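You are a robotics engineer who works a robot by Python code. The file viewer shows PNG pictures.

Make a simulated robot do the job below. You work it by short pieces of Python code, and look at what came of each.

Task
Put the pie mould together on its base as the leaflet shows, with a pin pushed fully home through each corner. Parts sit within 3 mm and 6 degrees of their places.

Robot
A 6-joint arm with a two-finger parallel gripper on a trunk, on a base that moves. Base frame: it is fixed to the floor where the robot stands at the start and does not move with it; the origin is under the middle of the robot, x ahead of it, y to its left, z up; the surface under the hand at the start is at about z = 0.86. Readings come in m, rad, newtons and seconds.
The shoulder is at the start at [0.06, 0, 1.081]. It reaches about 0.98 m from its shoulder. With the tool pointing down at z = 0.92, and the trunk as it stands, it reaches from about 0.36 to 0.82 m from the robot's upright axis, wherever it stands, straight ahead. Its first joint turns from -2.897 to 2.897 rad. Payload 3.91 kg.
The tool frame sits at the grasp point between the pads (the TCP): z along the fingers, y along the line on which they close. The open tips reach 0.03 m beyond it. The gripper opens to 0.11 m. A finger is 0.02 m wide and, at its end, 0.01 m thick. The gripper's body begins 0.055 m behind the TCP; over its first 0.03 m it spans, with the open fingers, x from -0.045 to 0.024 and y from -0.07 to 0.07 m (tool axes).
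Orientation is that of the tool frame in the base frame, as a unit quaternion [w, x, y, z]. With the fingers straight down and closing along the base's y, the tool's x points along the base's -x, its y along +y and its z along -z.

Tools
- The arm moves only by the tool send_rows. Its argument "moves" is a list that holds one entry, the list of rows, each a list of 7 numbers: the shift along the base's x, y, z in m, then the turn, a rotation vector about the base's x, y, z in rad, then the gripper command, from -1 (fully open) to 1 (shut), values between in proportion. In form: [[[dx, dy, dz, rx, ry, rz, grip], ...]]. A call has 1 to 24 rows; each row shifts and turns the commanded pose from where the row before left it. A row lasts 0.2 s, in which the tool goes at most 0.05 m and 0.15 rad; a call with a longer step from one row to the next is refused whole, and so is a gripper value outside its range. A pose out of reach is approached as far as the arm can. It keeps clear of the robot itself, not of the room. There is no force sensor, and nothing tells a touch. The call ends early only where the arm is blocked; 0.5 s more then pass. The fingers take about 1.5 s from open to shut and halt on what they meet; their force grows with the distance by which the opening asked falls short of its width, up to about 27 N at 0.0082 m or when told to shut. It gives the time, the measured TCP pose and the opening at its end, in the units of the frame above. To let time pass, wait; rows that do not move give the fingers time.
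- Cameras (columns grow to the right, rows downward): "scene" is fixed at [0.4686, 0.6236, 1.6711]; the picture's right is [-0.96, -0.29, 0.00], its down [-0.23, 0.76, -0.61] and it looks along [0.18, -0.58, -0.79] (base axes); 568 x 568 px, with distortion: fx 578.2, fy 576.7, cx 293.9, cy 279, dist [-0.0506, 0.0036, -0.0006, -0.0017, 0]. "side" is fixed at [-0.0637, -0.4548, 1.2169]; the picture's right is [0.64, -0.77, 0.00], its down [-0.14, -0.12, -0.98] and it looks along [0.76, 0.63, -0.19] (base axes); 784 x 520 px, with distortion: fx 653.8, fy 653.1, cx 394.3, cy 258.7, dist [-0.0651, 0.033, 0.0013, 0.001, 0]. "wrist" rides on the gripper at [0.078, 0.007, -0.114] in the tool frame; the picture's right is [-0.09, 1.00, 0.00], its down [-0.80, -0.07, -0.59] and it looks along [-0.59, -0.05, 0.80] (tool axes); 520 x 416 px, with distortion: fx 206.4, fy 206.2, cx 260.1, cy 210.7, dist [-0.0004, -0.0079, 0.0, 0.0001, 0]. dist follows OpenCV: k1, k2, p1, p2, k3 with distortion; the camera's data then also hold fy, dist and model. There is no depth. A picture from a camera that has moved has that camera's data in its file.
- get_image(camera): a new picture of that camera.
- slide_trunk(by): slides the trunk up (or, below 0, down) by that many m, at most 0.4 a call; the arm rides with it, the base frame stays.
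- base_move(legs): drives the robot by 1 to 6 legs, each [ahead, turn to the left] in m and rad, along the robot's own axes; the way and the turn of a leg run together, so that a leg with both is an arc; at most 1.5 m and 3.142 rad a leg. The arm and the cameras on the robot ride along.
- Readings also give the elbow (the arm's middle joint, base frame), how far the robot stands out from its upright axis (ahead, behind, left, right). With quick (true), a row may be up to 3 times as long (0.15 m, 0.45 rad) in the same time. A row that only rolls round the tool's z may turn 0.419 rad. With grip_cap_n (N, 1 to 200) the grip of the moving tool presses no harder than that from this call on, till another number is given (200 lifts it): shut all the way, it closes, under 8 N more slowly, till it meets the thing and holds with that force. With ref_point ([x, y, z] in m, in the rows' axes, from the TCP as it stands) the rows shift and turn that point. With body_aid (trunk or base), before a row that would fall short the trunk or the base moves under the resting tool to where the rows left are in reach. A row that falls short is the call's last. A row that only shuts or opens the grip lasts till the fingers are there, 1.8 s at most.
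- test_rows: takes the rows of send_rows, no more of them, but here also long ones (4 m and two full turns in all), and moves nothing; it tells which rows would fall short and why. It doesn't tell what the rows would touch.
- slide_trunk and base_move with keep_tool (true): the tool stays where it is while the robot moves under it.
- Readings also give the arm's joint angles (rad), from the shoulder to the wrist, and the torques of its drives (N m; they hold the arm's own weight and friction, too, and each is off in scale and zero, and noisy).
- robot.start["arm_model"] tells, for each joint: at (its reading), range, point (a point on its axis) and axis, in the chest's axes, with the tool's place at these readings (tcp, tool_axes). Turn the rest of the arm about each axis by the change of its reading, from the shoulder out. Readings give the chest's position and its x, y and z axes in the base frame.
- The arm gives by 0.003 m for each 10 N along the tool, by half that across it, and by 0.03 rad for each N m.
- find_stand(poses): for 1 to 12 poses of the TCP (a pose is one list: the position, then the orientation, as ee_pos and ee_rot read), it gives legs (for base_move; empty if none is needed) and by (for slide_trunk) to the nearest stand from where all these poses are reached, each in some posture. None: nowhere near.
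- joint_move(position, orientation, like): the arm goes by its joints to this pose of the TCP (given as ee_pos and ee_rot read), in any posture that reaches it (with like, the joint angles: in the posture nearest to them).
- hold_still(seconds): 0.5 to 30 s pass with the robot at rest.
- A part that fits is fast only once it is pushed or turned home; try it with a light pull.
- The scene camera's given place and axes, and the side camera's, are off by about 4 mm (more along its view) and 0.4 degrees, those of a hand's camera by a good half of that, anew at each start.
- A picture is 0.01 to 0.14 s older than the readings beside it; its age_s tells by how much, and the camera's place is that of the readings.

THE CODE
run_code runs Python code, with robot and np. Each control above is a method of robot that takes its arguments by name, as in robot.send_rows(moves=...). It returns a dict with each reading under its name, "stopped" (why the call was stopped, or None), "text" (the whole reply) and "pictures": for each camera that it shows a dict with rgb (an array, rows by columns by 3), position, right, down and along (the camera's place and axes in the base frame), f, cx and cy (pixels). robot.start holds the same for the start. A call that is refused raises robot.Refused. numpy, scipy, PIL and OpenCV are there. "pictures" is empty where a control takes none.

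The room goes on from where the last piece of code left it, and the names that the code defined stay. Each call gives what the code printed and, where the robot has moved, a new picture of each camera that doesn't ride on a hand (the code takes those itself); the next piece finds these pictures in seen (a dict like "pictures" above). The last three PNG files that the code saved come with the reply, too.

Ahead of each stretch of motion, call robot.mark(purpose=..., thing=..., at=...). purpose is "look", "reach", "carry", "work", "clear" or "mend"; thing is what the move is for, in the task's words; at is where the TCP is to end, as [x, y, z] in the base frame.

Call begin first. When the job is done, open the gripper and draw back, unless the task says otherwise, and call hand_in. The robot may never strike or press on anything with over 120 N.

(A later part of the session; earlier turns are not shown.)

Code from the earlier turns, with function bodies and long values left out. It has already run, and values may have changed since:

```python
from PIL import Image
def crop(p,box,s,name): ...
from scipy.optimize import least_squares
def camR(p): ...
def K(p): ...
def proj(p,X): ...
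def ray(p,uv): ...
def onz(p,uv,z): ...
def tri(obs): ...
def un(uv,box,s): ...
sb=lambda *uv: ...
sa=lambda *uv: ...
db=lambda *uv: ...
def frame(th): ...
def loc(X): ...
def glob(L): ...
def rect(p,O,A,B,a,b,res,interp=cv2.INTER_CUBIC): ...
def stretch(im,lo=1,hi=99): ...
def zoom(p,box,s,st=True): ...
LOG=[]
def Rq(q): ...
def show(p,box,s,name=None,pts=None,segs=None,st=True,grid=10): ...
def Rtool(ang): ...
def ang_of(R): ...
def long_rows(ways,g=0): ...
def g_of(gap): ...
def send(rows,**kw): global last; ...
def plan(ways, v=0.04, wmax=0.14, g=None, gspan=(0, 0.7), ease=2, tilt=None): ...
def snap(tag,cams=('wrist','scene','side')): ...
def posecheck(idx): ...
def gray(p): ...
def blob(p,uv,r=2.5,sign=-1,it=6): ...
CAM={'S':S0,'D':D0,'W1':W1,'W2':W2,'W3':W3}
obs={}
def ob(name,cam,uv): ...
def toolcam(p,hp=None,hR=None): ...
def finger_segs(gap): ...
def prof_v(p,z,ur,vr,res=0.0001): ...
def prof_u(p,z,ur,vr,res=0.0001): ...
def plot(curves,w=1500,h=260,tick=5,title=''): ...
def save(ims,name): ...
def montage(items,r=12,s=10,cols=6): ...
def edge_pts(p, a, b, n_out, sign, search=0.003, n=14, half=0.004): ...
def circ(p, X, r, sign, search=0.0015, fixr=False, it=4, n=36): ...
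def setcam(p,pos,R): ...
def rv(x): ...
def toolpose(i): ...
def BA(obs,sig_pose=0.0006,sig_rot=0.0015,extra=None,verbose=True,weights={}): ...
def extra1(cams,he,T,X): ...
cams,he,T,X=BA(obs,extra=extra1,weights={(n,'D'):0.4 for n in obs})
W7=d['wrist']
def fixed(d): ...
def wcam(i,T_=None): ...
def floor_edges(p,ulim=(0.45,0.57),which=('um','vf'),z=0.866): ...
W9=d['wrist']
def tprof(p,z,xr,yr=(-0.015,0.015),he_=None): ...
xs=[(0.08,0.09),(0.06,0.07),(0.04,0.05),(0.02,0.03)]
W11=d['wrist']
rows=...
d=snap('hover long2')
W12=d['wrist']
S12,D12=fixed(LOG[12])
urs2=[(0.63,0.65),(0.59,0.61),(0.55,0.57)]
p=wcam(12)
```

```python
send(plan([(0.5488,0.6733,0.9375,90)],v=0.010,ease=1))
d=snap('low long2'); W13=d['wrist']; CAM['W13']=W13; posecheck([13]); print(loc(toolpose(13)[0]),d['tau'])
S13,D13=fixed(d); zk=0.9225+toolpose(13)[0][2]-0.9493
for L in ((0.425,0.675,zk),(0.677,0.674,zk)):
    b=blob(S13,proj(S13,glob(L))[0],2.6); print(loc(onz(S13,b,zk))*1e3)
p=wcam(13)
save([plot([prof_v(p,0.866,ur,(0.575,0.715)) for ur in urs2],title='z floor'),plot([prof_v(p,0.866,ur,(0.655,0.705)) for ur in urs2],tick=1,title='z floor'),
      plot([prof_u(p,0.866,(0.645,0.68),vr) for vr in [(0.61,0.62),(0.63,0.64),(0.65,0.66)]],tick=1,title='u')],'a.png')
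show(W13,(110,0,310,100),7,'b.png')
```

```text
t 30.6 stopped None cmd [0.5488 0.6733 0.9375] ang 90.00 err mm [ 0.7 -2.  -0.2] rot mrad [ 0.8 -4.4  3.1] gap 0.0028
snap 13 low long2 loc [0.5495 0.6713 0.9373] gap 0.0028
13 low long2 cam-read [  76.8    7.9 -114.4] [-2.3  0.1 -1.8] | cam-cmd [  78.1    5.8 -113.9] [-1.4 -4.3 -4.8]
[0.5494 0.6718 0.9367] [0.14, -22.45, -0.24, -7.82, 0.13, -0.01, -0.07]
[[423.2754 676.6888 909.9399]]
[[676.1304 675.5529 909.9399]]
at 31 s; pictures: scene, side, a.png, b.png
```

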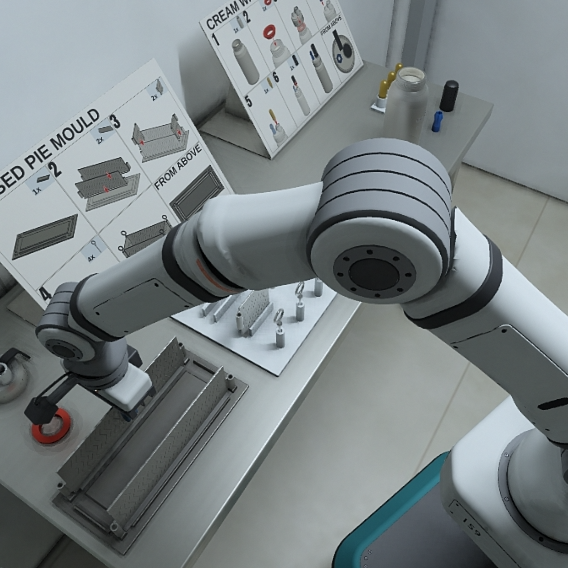

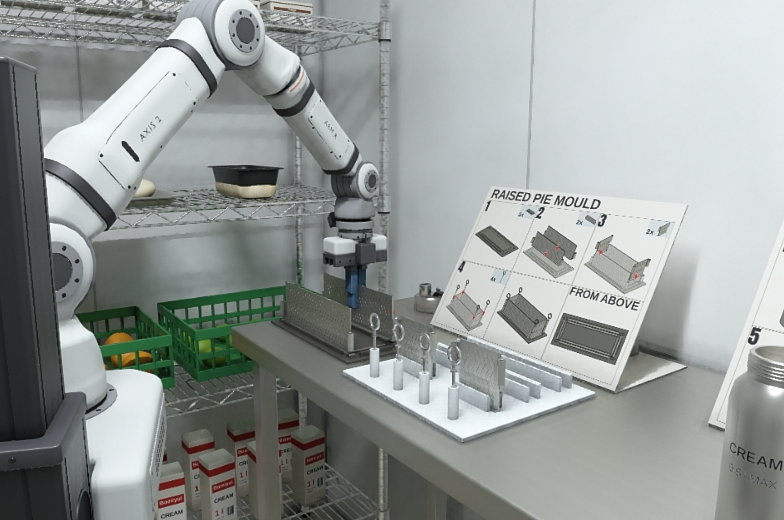

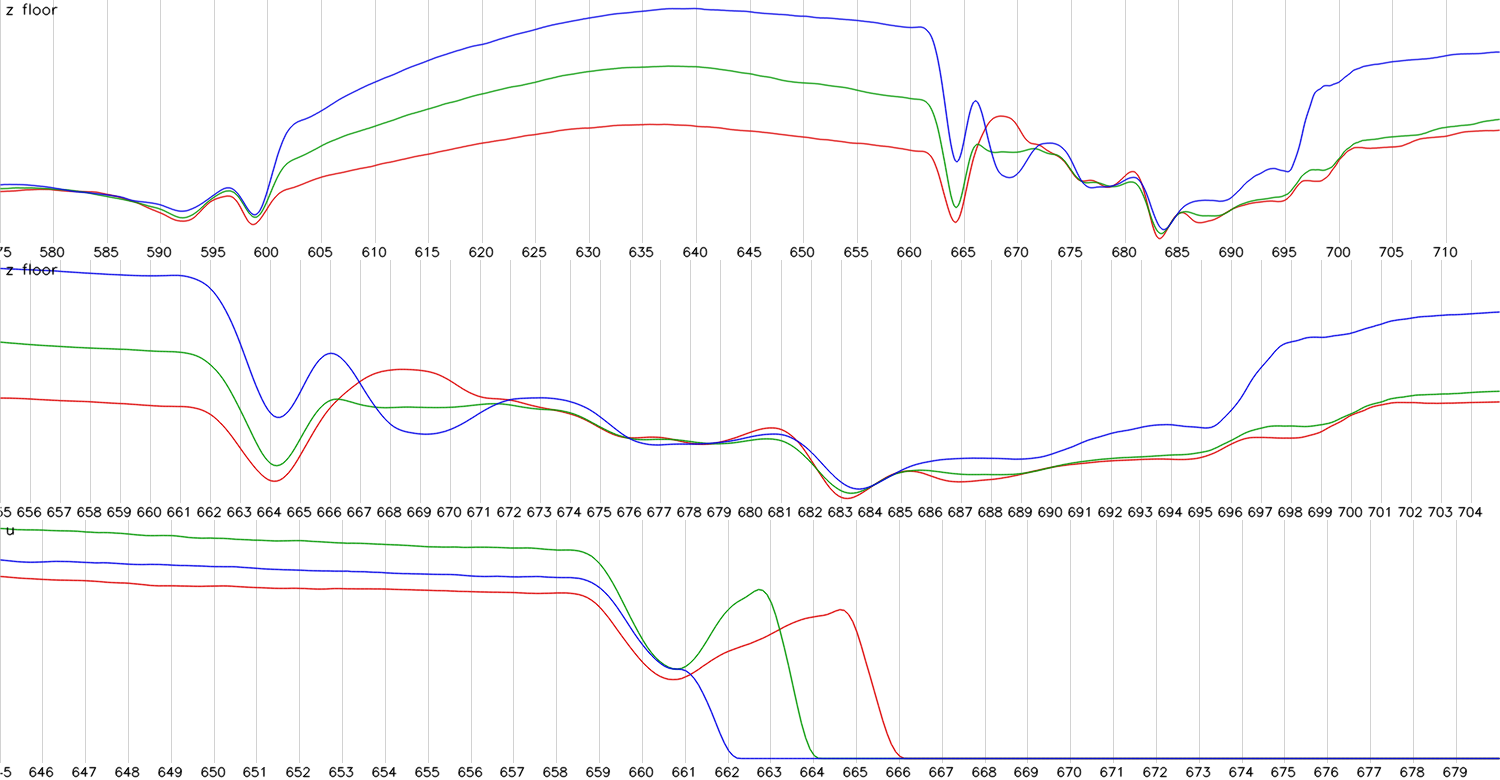

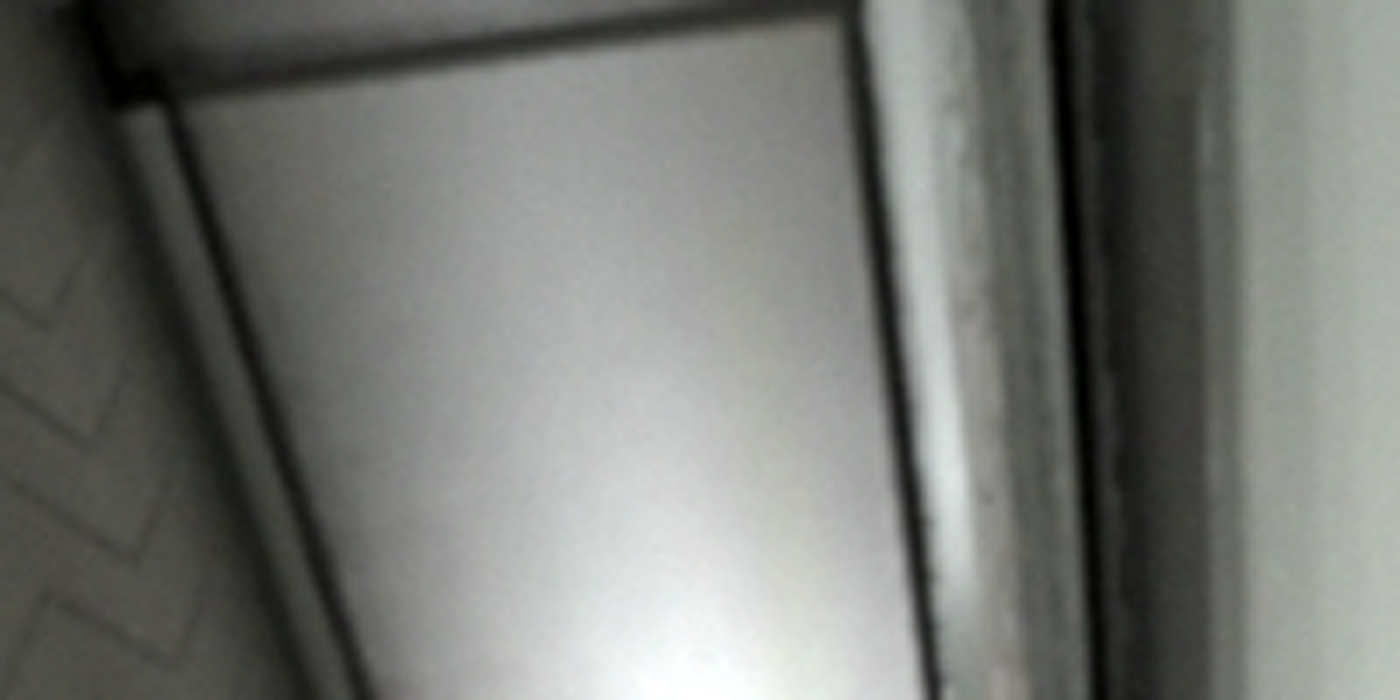

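```python
send(plan([(0.5492,0.6730,0.9280,90)],v=0.006,ease=1))
d=snap('down long2'); W14=d['wrist']; CAM['W14']=W14; posecheck([14]); print(loc(toolpose(14)[0]),d['tau'])
S14,D14=fixed(d); zk=0.9033
for L in ((0.425,0.675,zk),(0.677,0.674,zk)):
    b=blob(S14,proj(S14,glob(L))[0],2.6); print(loc(onz(S14,b,zk))*1e3)
show(W14,(110,0,310,100),7,'a.png')
show(d['side'],(260,260,420,380),8,'b.png',segs=None)
```

```text
t 31.6 stopped None cmd [0.5492 0.673  0.928 ] ang 90.00 err mm [1.8 0.2 0.1] rot mrad [-0.4 -2.8  4.3] gap 0.0028
snap 14 down long2 loc [0.551  0.6732 0.9281] gap 0.0028
14 down long2 cam-read [  77.7    5.1 -115.3] [-2.6  0.4  1.5] | cam-cmd [  79.8    4.9 -115.2] [-3.  -2.4 -2.8]
[0.5513 0.6722 0.928 ] [-0.68, -21.01, -0.33, -7.45, -0.01, 0.13, 0.12]
[[425.7274 675.8765 903.3   ]]
[[677.8476 674.7459 903.3   ]]
at 32 s; pictures: scene, side, a.png, b.png
```

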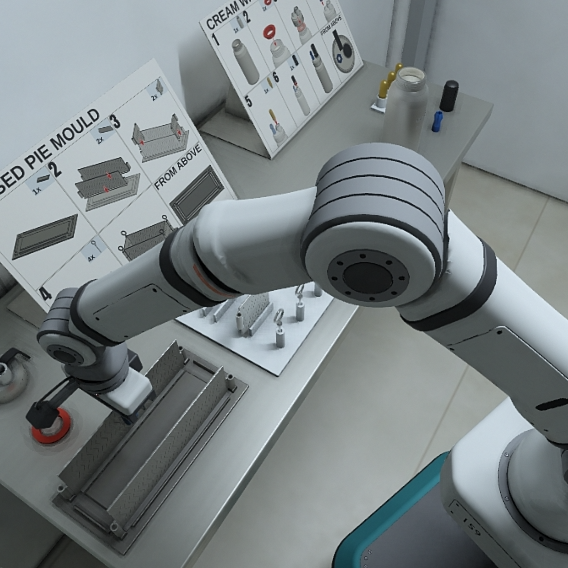

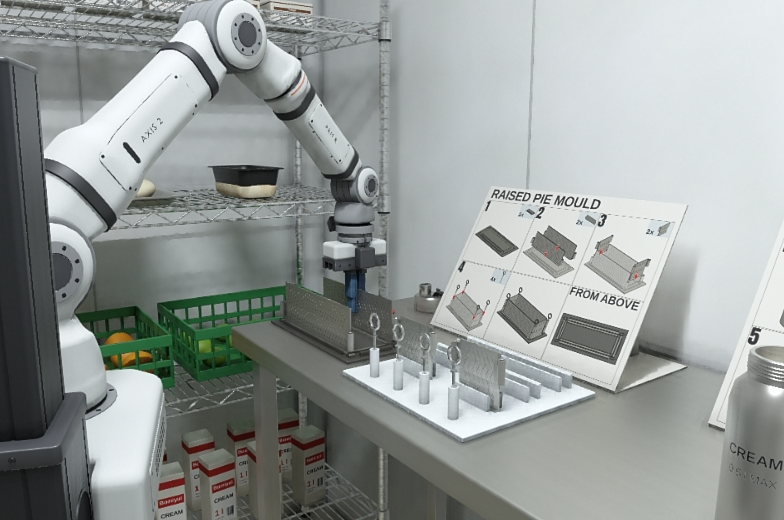

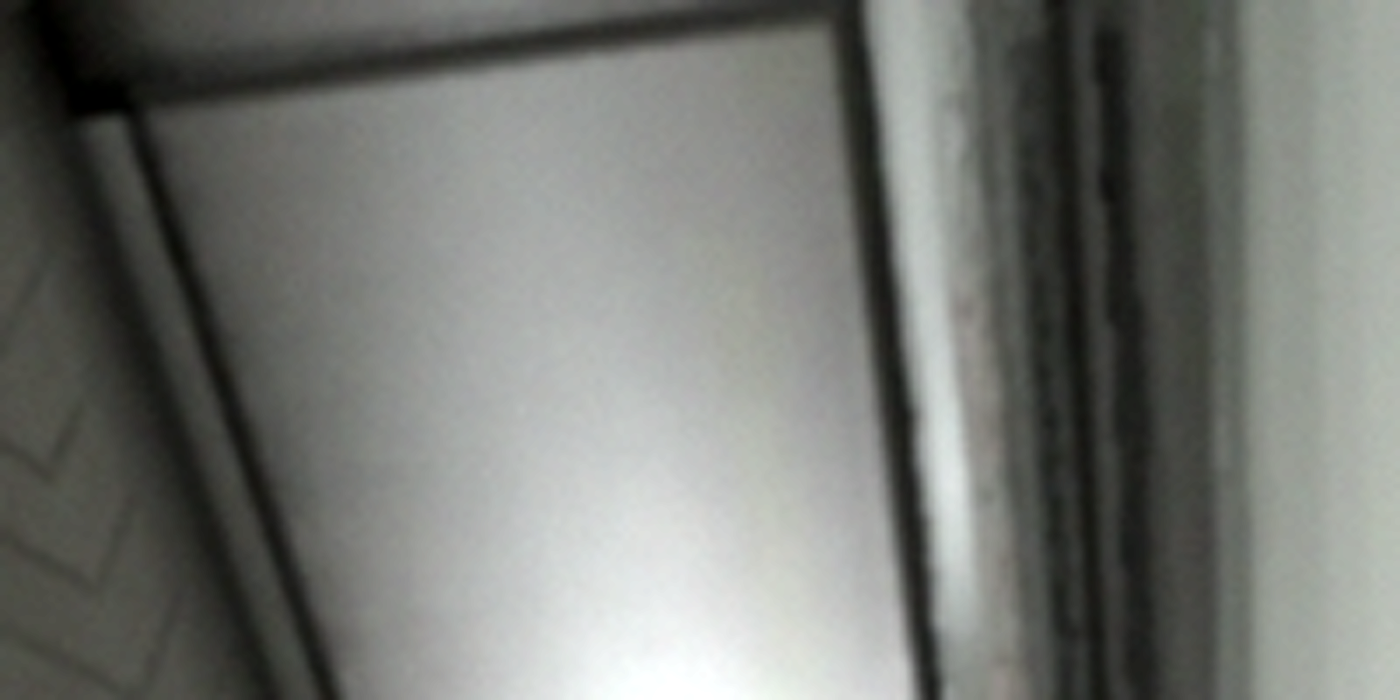

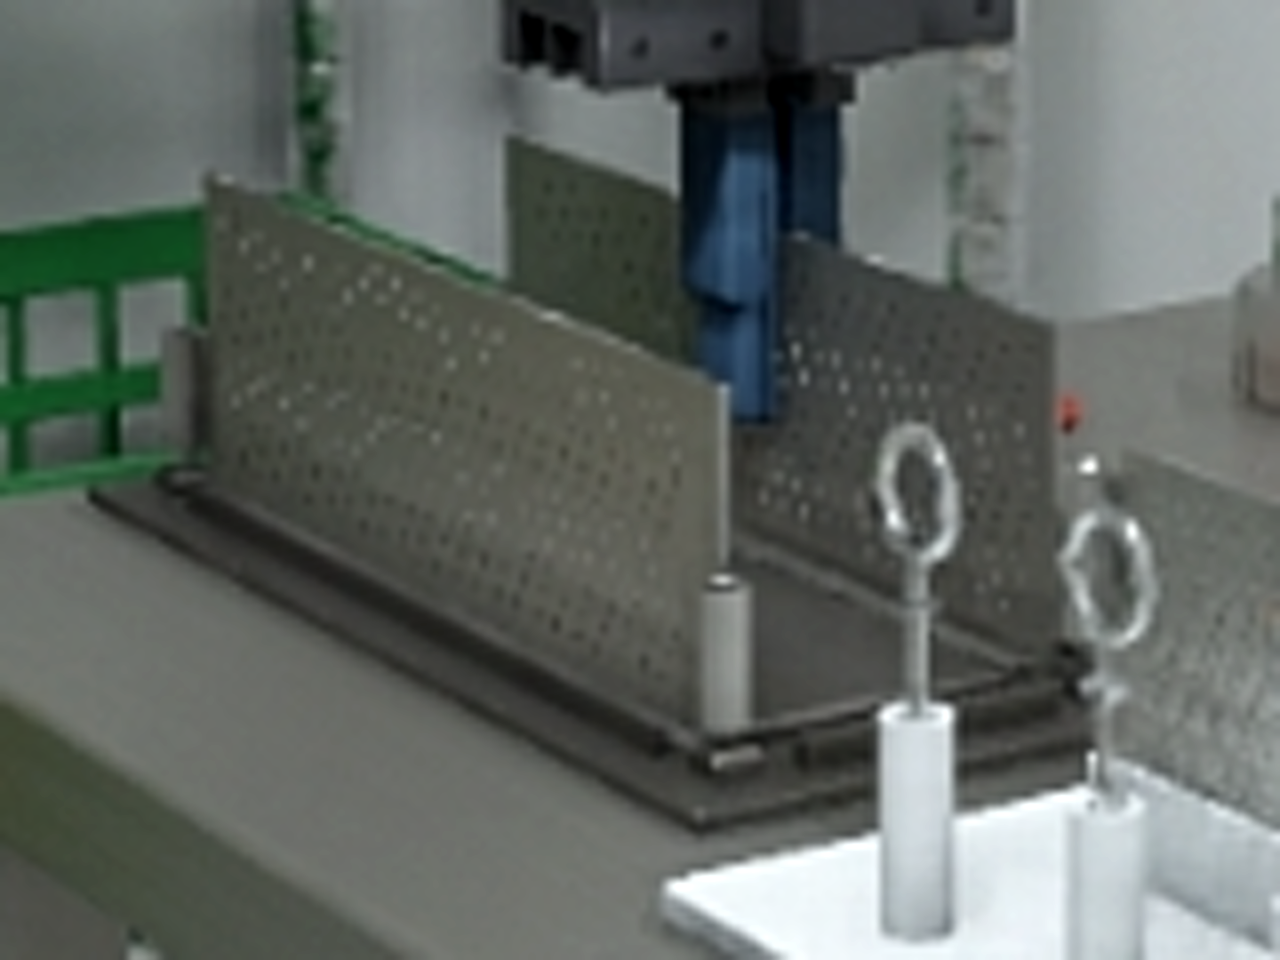

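```python
def wall_top(S,D,items,name):
    it=[]
    for L in items:
        it+=[('S',S,proj(S,glob(L))[0]),('D',D,proj(D,glob(L))[0])]
    Image.fromarray(montage(it,r=12,cols=4,s=12)).save(name)
wall_top(S14,D14,[(0.4328,0.6713,0.9425),(0.6708,0.6703,0.9425),(0.4318,0.5876,0.9425),(0.6698,0.587,0.9425)],'a.png')
p=wcam(14)
save([plot([prof_v(p,0.866,ur,(0.575,0.715)) for ur in urs2],title='z floor'),plot([prof_v(p,0.866,ur,(0.655,0.705)) for ur in urs2],tick=1,title='z floor'),
      plot([prof_u(p,0.866,(0.645,0.68),vr) for vr in [(0.61,0.62),(0.63,0.64),(0.65,0.66)]],tick=1,title='u')],'b.png')
```

```text
at 32 s; pictures: a.png, b.png
```

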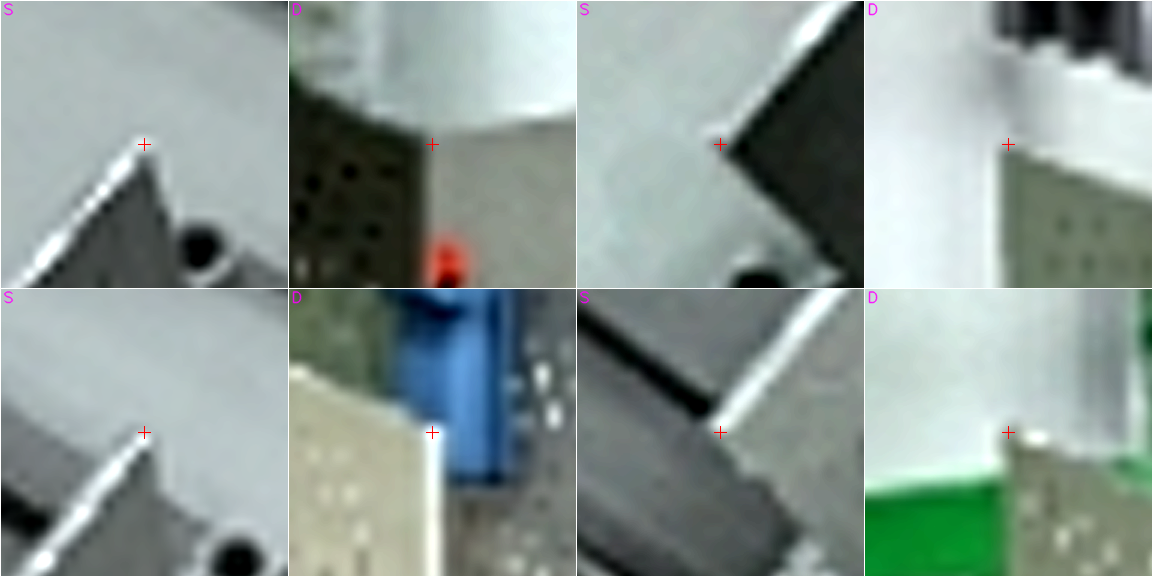

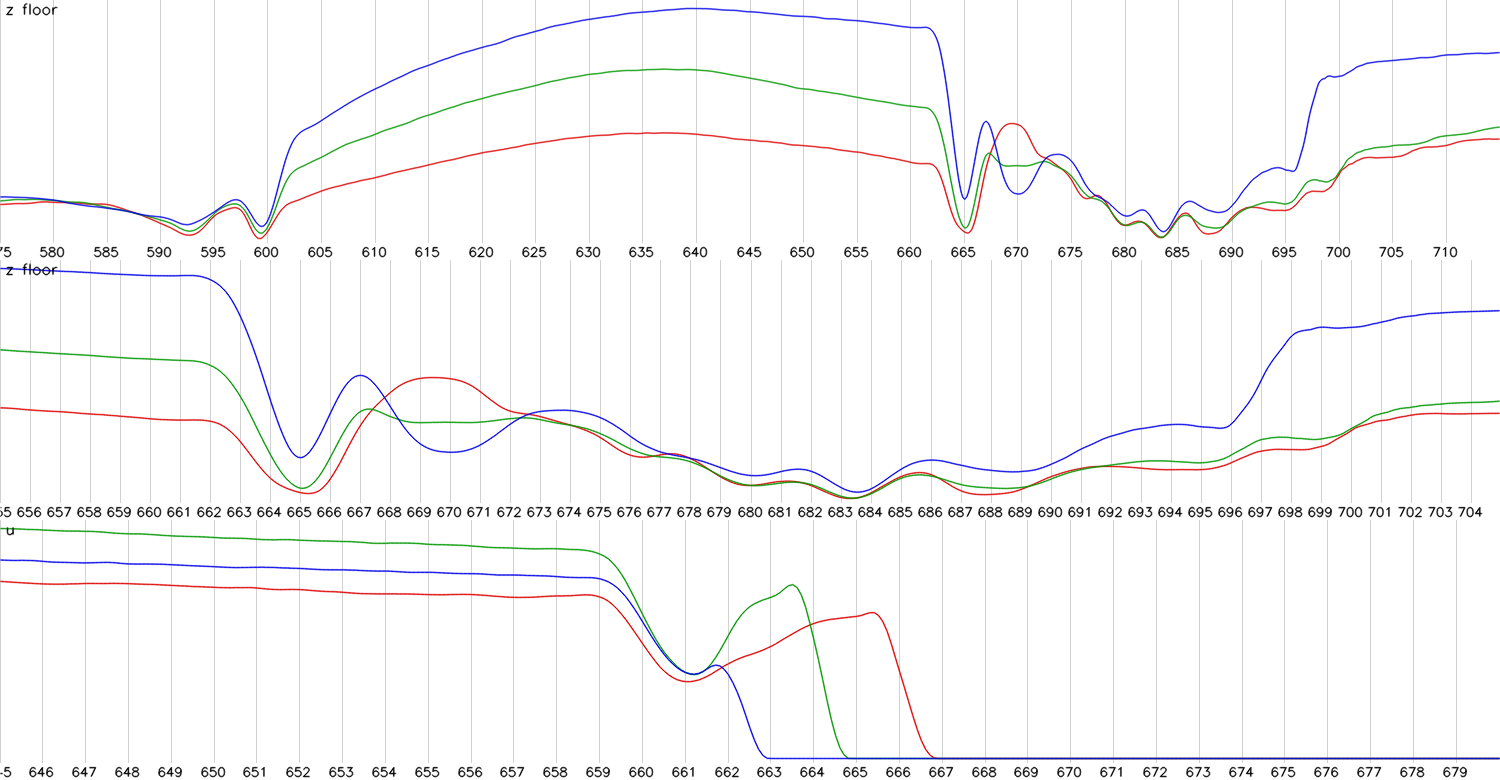

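```python
robot.mark(purpose='clear',thing='second long wall',at=glob([0.5492,0.673,0.99]).tolist())
send([[0,0,0,0,0,0,g_of(0.022)]])
robot.mark(purpose='reach',thing='first short wall',at=glob([0.3013,0.6265,0.934]).tolist())
send(plan([(0.5492,0.673,0.975,90),(0.51,0.665,1.02,90),(0.34,0.633,1.02,90),(0.3013,0.6275,0.99,90)]))
d=snap('above short1'); W15=d['wrist']; CAM['W15']=W15; posecheck([15]); print(loc(toolpose(15)[0]))
crop(W15,(0,0,520,280),3,'a.png')
S15,D15=fixed(d)
for L in ((0.4247,0.5835,0.903),(0.6765,0.583,0.903),(0.425,0.675,zk),(0.677,0.674,zk)):
    b=blob(S15,proj(S15,glob(L))[0],2.7); print(loc(onz(S15,b,0.9033))*1e3)
show(d['scene'],(40,335,260,565),5,'b.png')
```

```text
t 32.1 stopped None cmd [0.5492 0.673  0.928 ] ang 90.00 err mm [ 2.   0.1 -0.1] rot mrad [-0.4 -2.8  4.3] gap 0.0217
t 34.7 stopped None cmd [0.3013 0.6275 0.99  ] ang 90.00 err mm [-0.2 -1.6  2.3] rot mrad [0.  0.  4.3] gap 0.0217
snap 15 above short1 loc [0.3011 0.6259 0.9923] gap 0.0217
15 above short1 cam-read [  78.1    6.  -114.6] [-0.8 -0.9 -1.5] | cam-cmd [  78.     4.1 -116.9] [-0.8 -0.9 -5.8]
[0.3016 0.6254 0.9919]
[[424.9431 582.985  903.3   ]]
[[677.1071 582.7929 903.3   ]]
[[425.9577 675.5662 903.3   ]]
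[[677.8087 674.7918 903.3   ]]
at 35 s; pictures: scene, side, a.png, b.png
```

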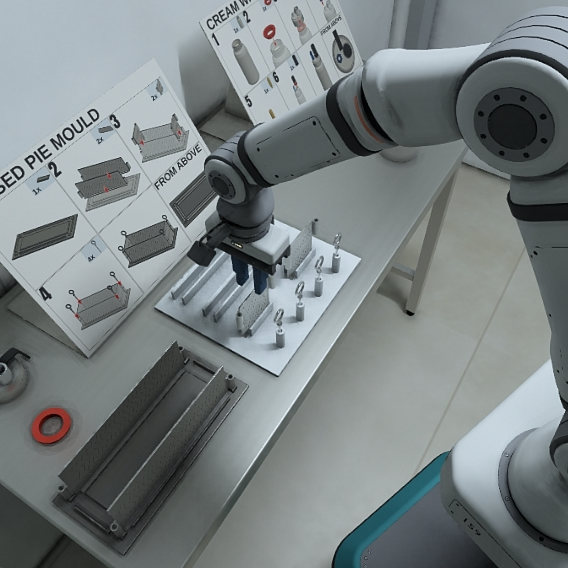

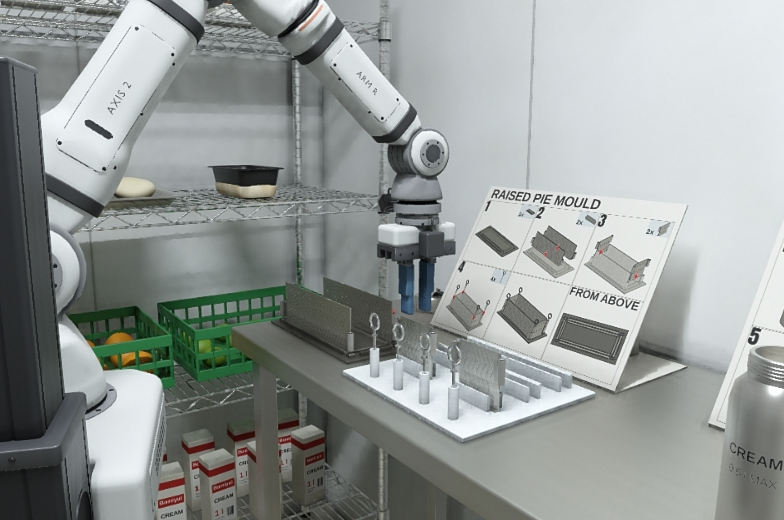

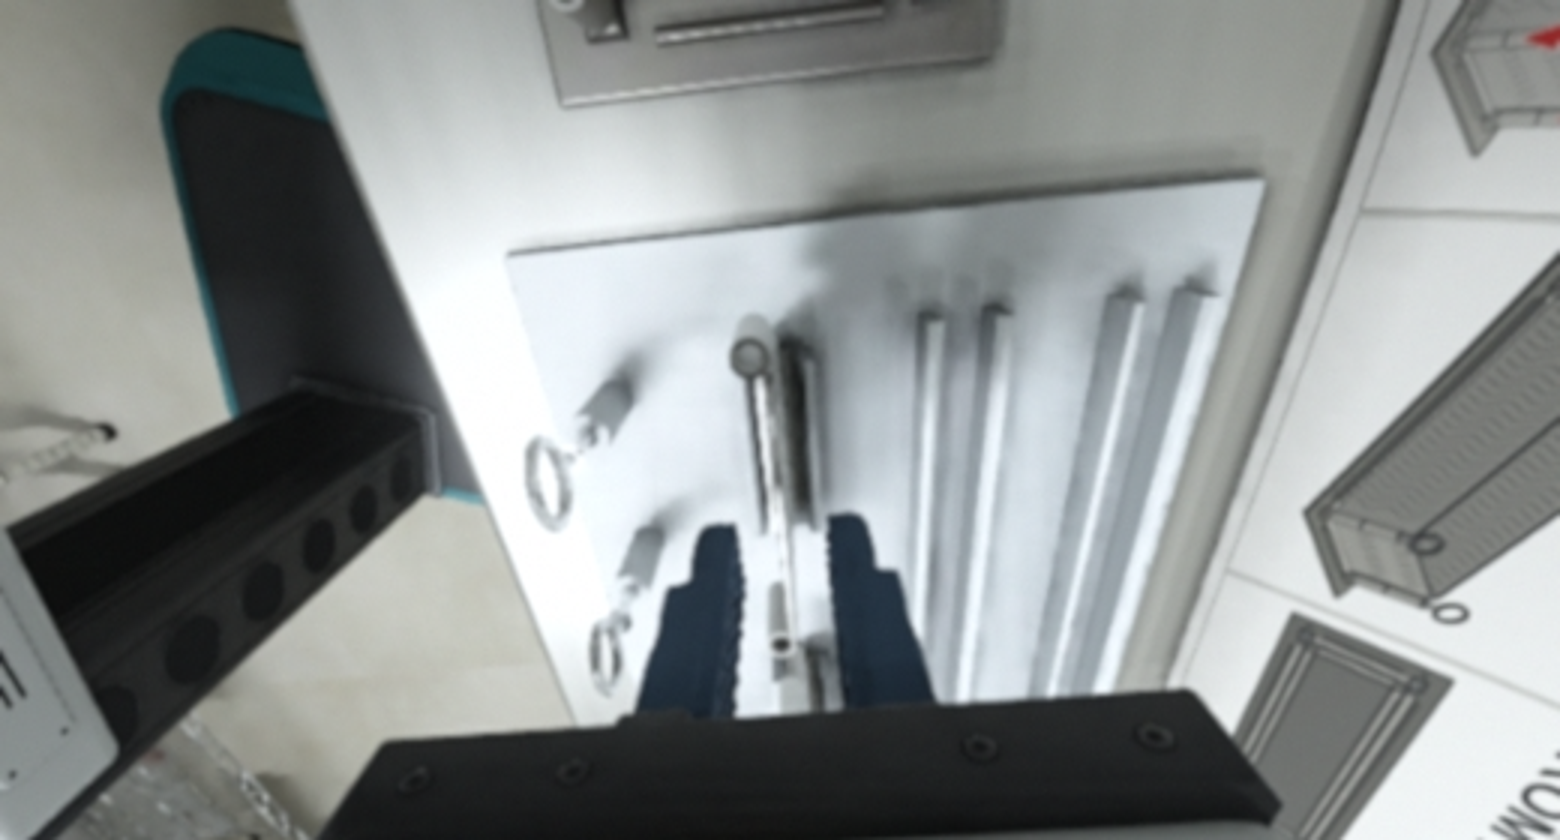

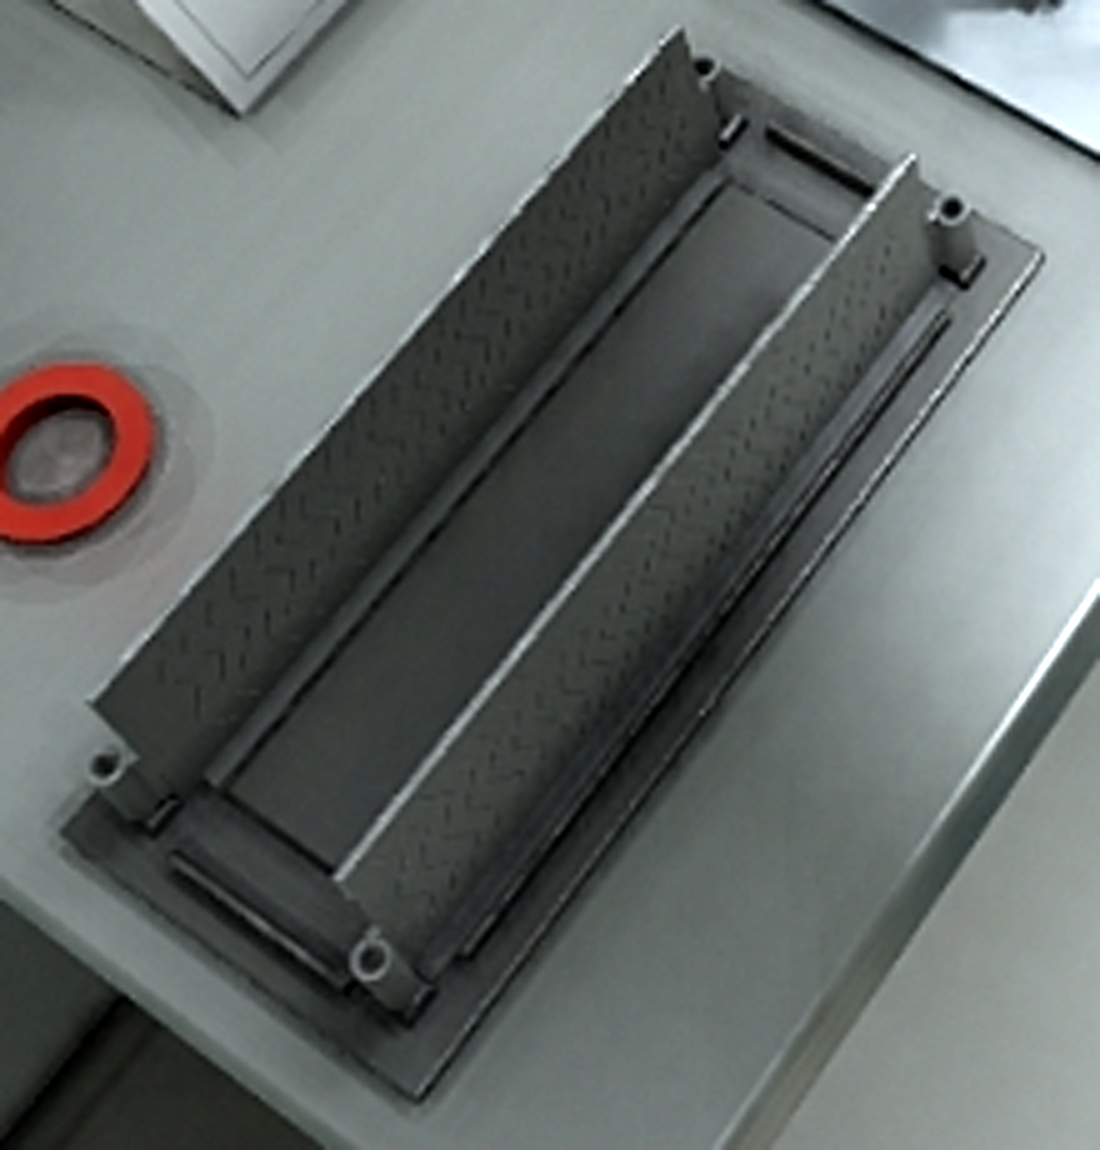

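```python
p15=wcam(15); p9=wcam(9); p11=wcam(11)
items=[(n+' W15',W15,proj(p15,X[n])[0]) for n in ('SBp','SBm','Rnp','Rfp','T4')]+[(n+' W9',W9,proj(p9,X[n])[0]) for n in ('SAp','SBm','T2','T3','T4')]+[(n+' W11',W11,proj(p11,X[n])[0]) for n in ('SAp','SBm','T3','T4')]
Image.fromarray(montage(items,r=14,cols=5)).save('a.png')
```

```text
at 35 s; pictures: a.png
```

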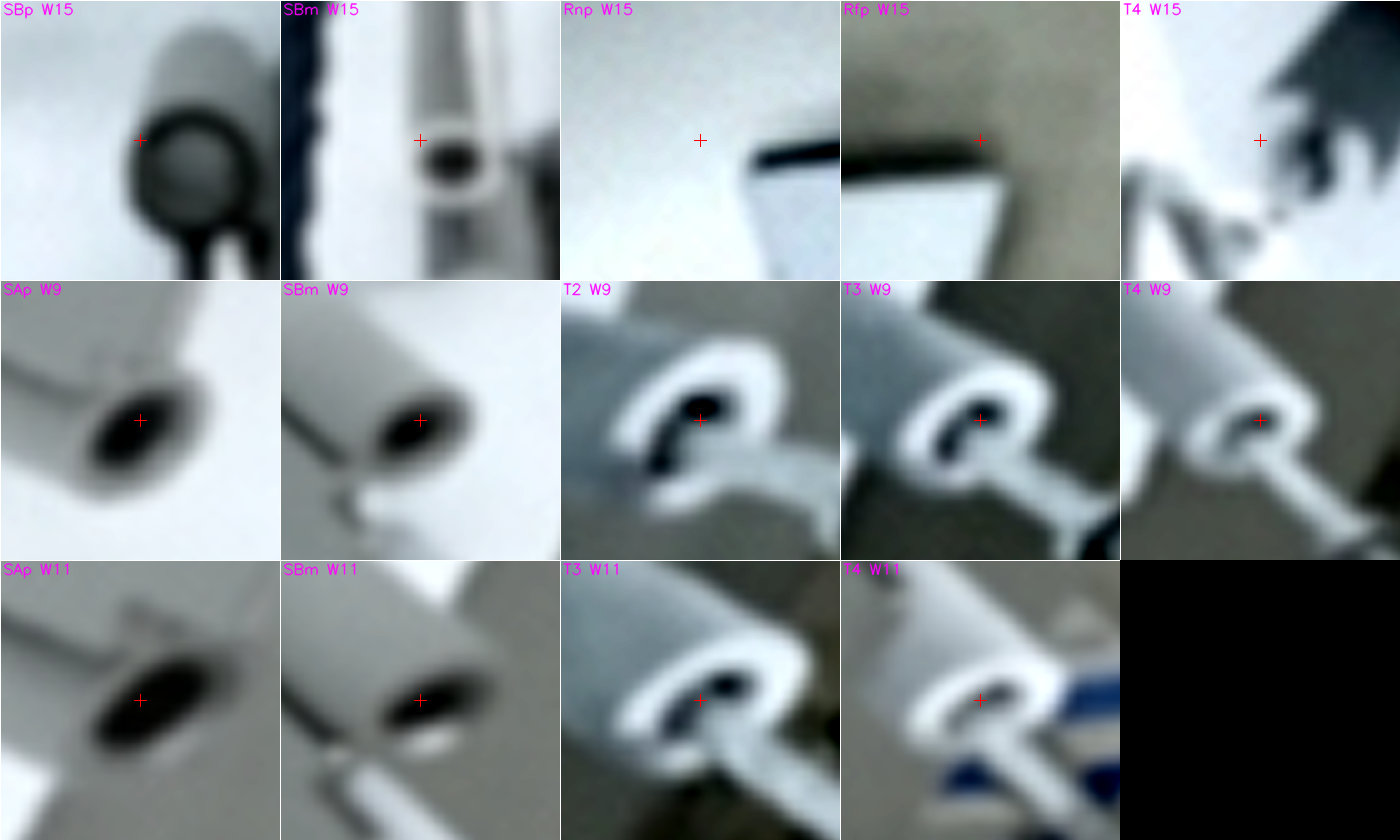

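```python
def obo(n,c,pc,off): ob(n,c,proj(pc,X[n])[0]+off)
obo('SBp','W15',p15,(5.2,3.3)); obo('SBm','W15',p15,(3.1,2.2)); obo('Rnp','W15',p15,(4.8,3.3)); obo('Rfp','W15',p15,(2.8,3.4))
obo('SAp','W9',p9,(-0.1,1.0)); obo('SBm','W9',p9,(-0.5,0.9)); obo('T2','W9',p9,(-0.3,0.8)); obo('T3','W9',p9,(-0.5,0.7)); obo('T4','W9',p9,(-1.0,0.7))
obo('SAp','W11',p11,(1.4,0.2)); obo('SBm','W11',p11,(1.2,0.2)); obo('T3','W11',p11,(1.2,0.2)); obo('T4','W11',p11,(0.6,0.2))
p12=wcam(12); p13=wcam(13)
ob('Ffp','W12',proj(p12,glob([0.6609,0.6621,0.866]))[0]); ob('Fnp','W12',proj(p12,glob([0.6607,0.5990,0.866]))[0])
ob('Ffp','W13',proj(p13,glob([0.6597,0.6630,0.866]))[0]); ob('Fnp','W13',proj(p13,glob([0.6595,0.5998,0.866]))[0])
tc=toolcam(W7,*he)
HEOBS=[(proj(tc,[x,y,z])[0],z,yt) for x in (0.085,0.045) for y,z,yt in ((0.0021,-0.0145,0.0),(0.0038,0.0635,0.00135))]
def extra2(cams,he,T,X):
    r=extra1(cams,he,T,X); tc=toolcam(W7,*he)
    for uv,z,yt in HEOBS: r.append((onz(tc,uv,z)[0,1]-yt)/0.0002)
    return r
wts={(n,'D'):0.4 for n in obs}
cams_old,he_old,T_old,X_old=cams,he,T,X
cams,he,T,X=BA(obs,extra=extra2,weights=wts); print(he)
```

```text
cost 35.33324168349081 dof 139
S [ 2.6846 -4.0861 -6.8816  4.395  -4.0073 -0.5861] D [ 3.9336  1.2912  1.048   2.9571  2.7725 -3.5481] HE [ 3.4661 -1.0848 -1.0797  2.1127  1.6683  3.1034]
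W1 [ 587.2  478.6 1185.6] corr [ 0.3 -0.7  0.1] [1.  0.9 0.5]
W2 [ 430.8  608.9 1069.9] corr [-0.3 -0.2  0.2] [ 0.9 -0.3 -0.3]
W3 [ 234.1  693.3 1005.8] corr [ 0.2  0.1 -0.1] [-0.5  0.9  0.5]
W4 [230.1 690.8 931.9] corr [-0.3 -0.2  0.8] [ 0.3 -0.9 -0.2]
W5 [230.  690.  931.7] corr [ 0.2 -0.1 -0.1] [-0.5  0.3 -0.7]
W6 [552.1 588.2 951.5] corr [-0.2 -0.4 -0.3] [ 0.1 -0.3 -0.4]
W9 [234.3 755.1 991.4] corr [-0.2 -0.4 -0.1] [0.4 0.5 1.2]
W11 [231.  756.6 932.1] corr [ 0.2  0.4 -0.1] [-0.4 -0.  -0.6]
W12 [552.5 671.8 949.2] corr [-0.8  0.9 -0.1] [-0.4 -0.4 -0.3]
W13 [549.7 672.  936.7] corr [ 0.3  0.1 -0.1] [-0.1  0.1 -0.1]
W15 [301.9 625.8 991.9] corr [0.3 0.4 0. ] [0.1 0.6 0. ]
LFm [104.5 751.9 907. ] S:0.2 D:0.2
LNm [104.5 687.  907. ] S:0.1 D:0.2
SAm [114.3 622.5 941.1] S:0.1 D:0.1
SAp [206.4 621.8 941.1] S:0.3 W3:0.1 W4:0.1 W5:0.1 W9:0.2 W11:0.1
SBm [254.2 621.5 941.1] S:0.1 W3:0.1 D:0.3 W15:0.3 W9:0.2 W11:0.1
SBp [346.  620.5 941.1] S:0.2 W2:0.1 W15:0.1
LNp [356.3 685.4 907. ] S:0.1 W2:0.1 W1:0.2 W3:0.1
LFp [356.9 750.1 907. ] S:0.1 W2:0.1 W1:0.2
T1 [139.2 564.6 909.4] W3:0.4 W4:0.2 W5:0.2 D:0.2 S:0.5
T2 [199.9 564.6 909.5] W3:0.4 W4:0.3 W5:0.2 S:0.2 D:0.4 W9:0.1
T3 [259.8 564.2 909.5] W3:0.1 W4:0.1 W5:0.0 S:0.3 D:0.2 W9:0.1 W11:0.1
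T4 [319.5 564.  909.4] W3:0.2 S:0.0 D:0.2 W9:0.3 W11:0.1
Rnm [ 90.1 539.4 866.5] S:0.1 D:0.1
Rnp [368.1 537.7 866.5] S:0.3 D:0.2 W2:0.2 W15:0.2
Rfp [370.4 785.3 866.5] S:0.2 W1:0.3 W2:0.3 W15:0.0
Bfm [423.6 677.7 867.8] S:0.3 W1:0.2 W2:0.3
Bnm [422.8 585.6 867.8] S:0.3 D:0.1 W1:0.2 W2:0.2
Bnp [674.4 584.  867.8] S:0.1 W1:0.1
Bfp [674.9 675.2 867.7] S:0.2 W1:0.6
Ffm [438.5 662.5 866.7] S:0.1 W1:0.2 W2:0.4 W6:0.1
Fnm [438.  599.4 866.6] S:0.1 W1:0.1 W2:0.4 W6:0.0 D:0.6
Ffp [661.1 660.8 866.7] S:0.1 W1:0.3 W12:0.1 W13:0.0
Fnp [660.8 597.8 866.7] S:0.0 W1:0.2 W12:0.1 W13:0.1
Hm [426.6 585.  926.5] S:0.2 D:0.4
Hp [678.5 583.4 926.1] S:0.2 D:0.1
(array([ 0.0807,  0.006 , -0.1166]), array([[-0.0855,  0.9963, -0.0026],
       [-0.7997, -0.0701, -0.5963],
       [-0.5943, -0.0489,  0.8028]]))
at 35 s; pictures: none, as the robot has not moved
```

```python
send(plan([(0.3001,0.6268,0.968,90),(0.3000,0.6268,0.9325,90)],v=0.03,g=g_of(0.014),gspan=(0.2,1),ease=1))
d=snap('astride short1'); W16=d['wrist']; CAM['W16']=W16; posecheck([16]); print(loc(toolpose(16)[0]))
xs2=[(0.03,0.036),(0.022,0.028),(0.014,0.02)]
save([plot([tprof(W16,-0.012,x) for x in xs2],tick=1,title='W16 top')],'a.png')
crop(W16,(0,0,520,280),3,'b.png')
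```

```text
t 35.8 stopped None cmd [0.3    0.6268 0.9325] ang 90.00 err mm [ 2.2 -1.6  1. ] rot mrad [ 1.2 -1.6  4.3] gap 0.0142
snap 16 astride short1 loc [0.3022 0.6252 0.9335] gap 0.0142
16 astride short1 cam-read [  77.9    6.7 -113.9] [-2.8  0.7 -0.8] | cam-cmd [  80.4    5.  -114.8] [-1.6 -0.9 -5.1]
[0.3026 0.6252 0.9327]
at 36 s; pictures: scene, side, a.png, b.png
```

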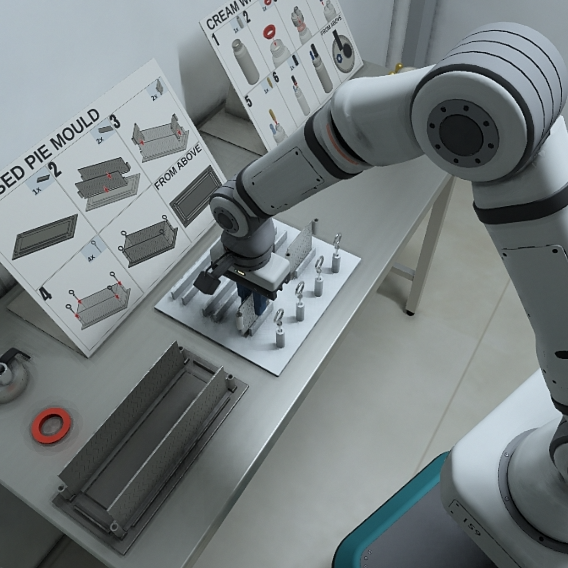

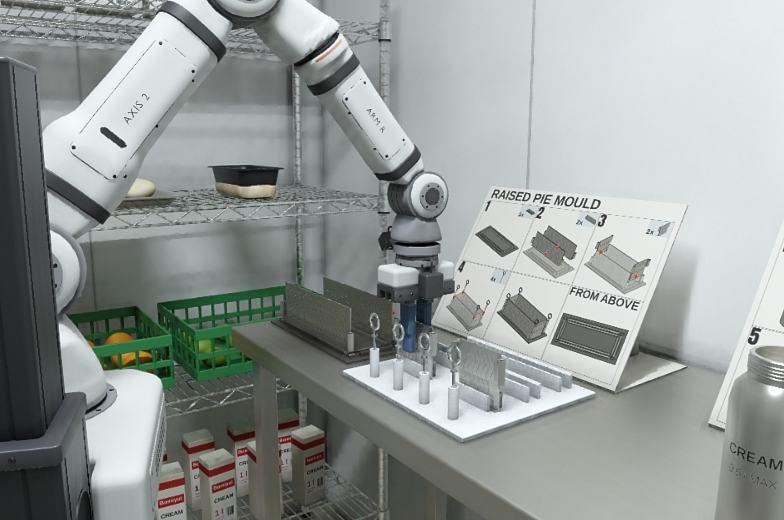

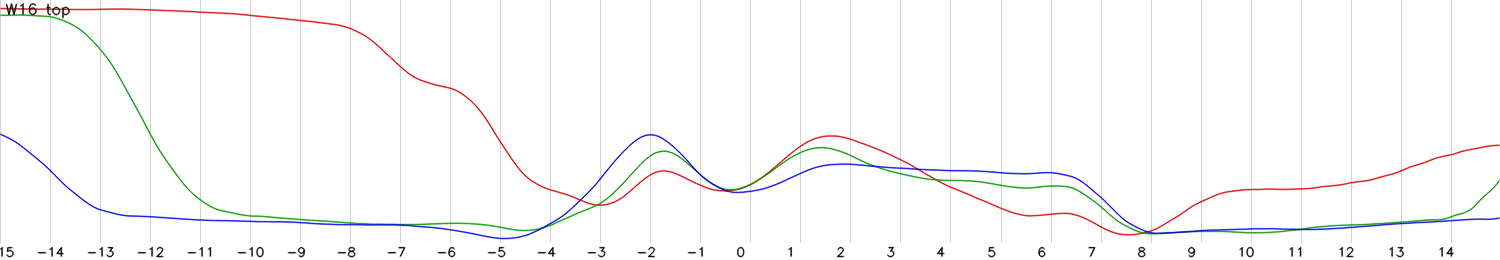

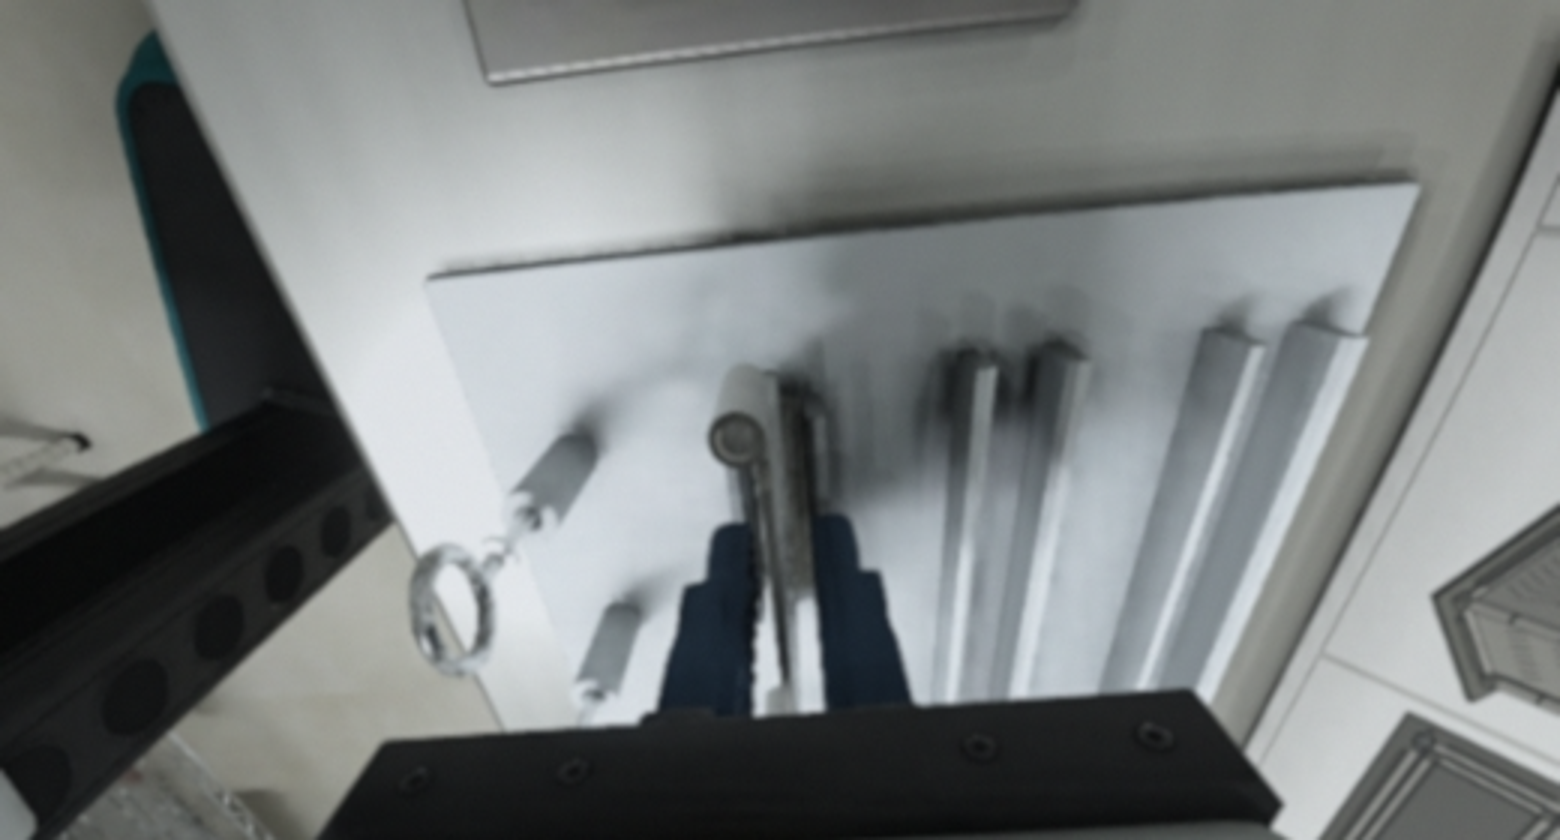

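```python
send([[0,0,0,0,0,0,1.0]])
d=snap('grip short1'); W17=d['wrist']; CAM['W17']=W17; posecheck([17]); print(loc(toolpose(17)[0]),d['tau'])
def pnp(i,pts,prior=(0.0006,0.0015),sig=0.3):
    # refine tool pose of snap i from (world point, pixel) pairs
    tp0,tR0=toolpose(i)
    def mk(x): return tp0+x[:3],rv(x[3:])@tR0
    def f(x):
        c=wcam(i,mk(x)); return np.r_[x[:3]/prior[0],x[3:]/prior[1],((proj(c,[a for a,b in pts])-np.array([b for a,b in pts]))/sig).ravel()]
    s=least_squares(f,np.zeros(6),x_scale=1e-3,loss='soft_l1',f_scale=2); Tt=mk(s.x)
    print('pnp',i,np.round(loc(Tt[0])*1e3,1),'corr',np.round(loc(s.x[:3])*1e3,1),np.round(loc(s.x[3:])*1e3,1),'res',np.round(s.fun[6:]*sig,1)); return Tt
p=wcam(17)
Image.fromarray(montage([(n,W17,proj(p,X[n])[0]) for n in ('SBp','Rnp','Rfp')],r=16,s=12,cols=3)).save('a.png')
crop(W17,(0,0,520,280),3,'b.png')
```

```text
t 36.3 stopped None cmd [0.3    0.6268 0.9325] ang 90.00 err mm [ 2.3 -1.6  0.8] rot mrad [ 1.2 -1.6  4.3] gap 0.0028
snap 17 grip short1 loc [0.3023 0.6252 0.9333] gap 0.0028
17 grip short1 cam-read [  77.9    6.7 -113.8] [-3.   0.7 -0.8] | cam-cmd [  80.4    5.  -114.5] [-1.8 -0.9 -5.1]
[0.3027 0.6251 0.9324] [-0.08, -17.95, -0.41, -6.76, 0.2, -0.03, -0.07]
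at 36 s; pictures: scene, side, a.png, b.png
```

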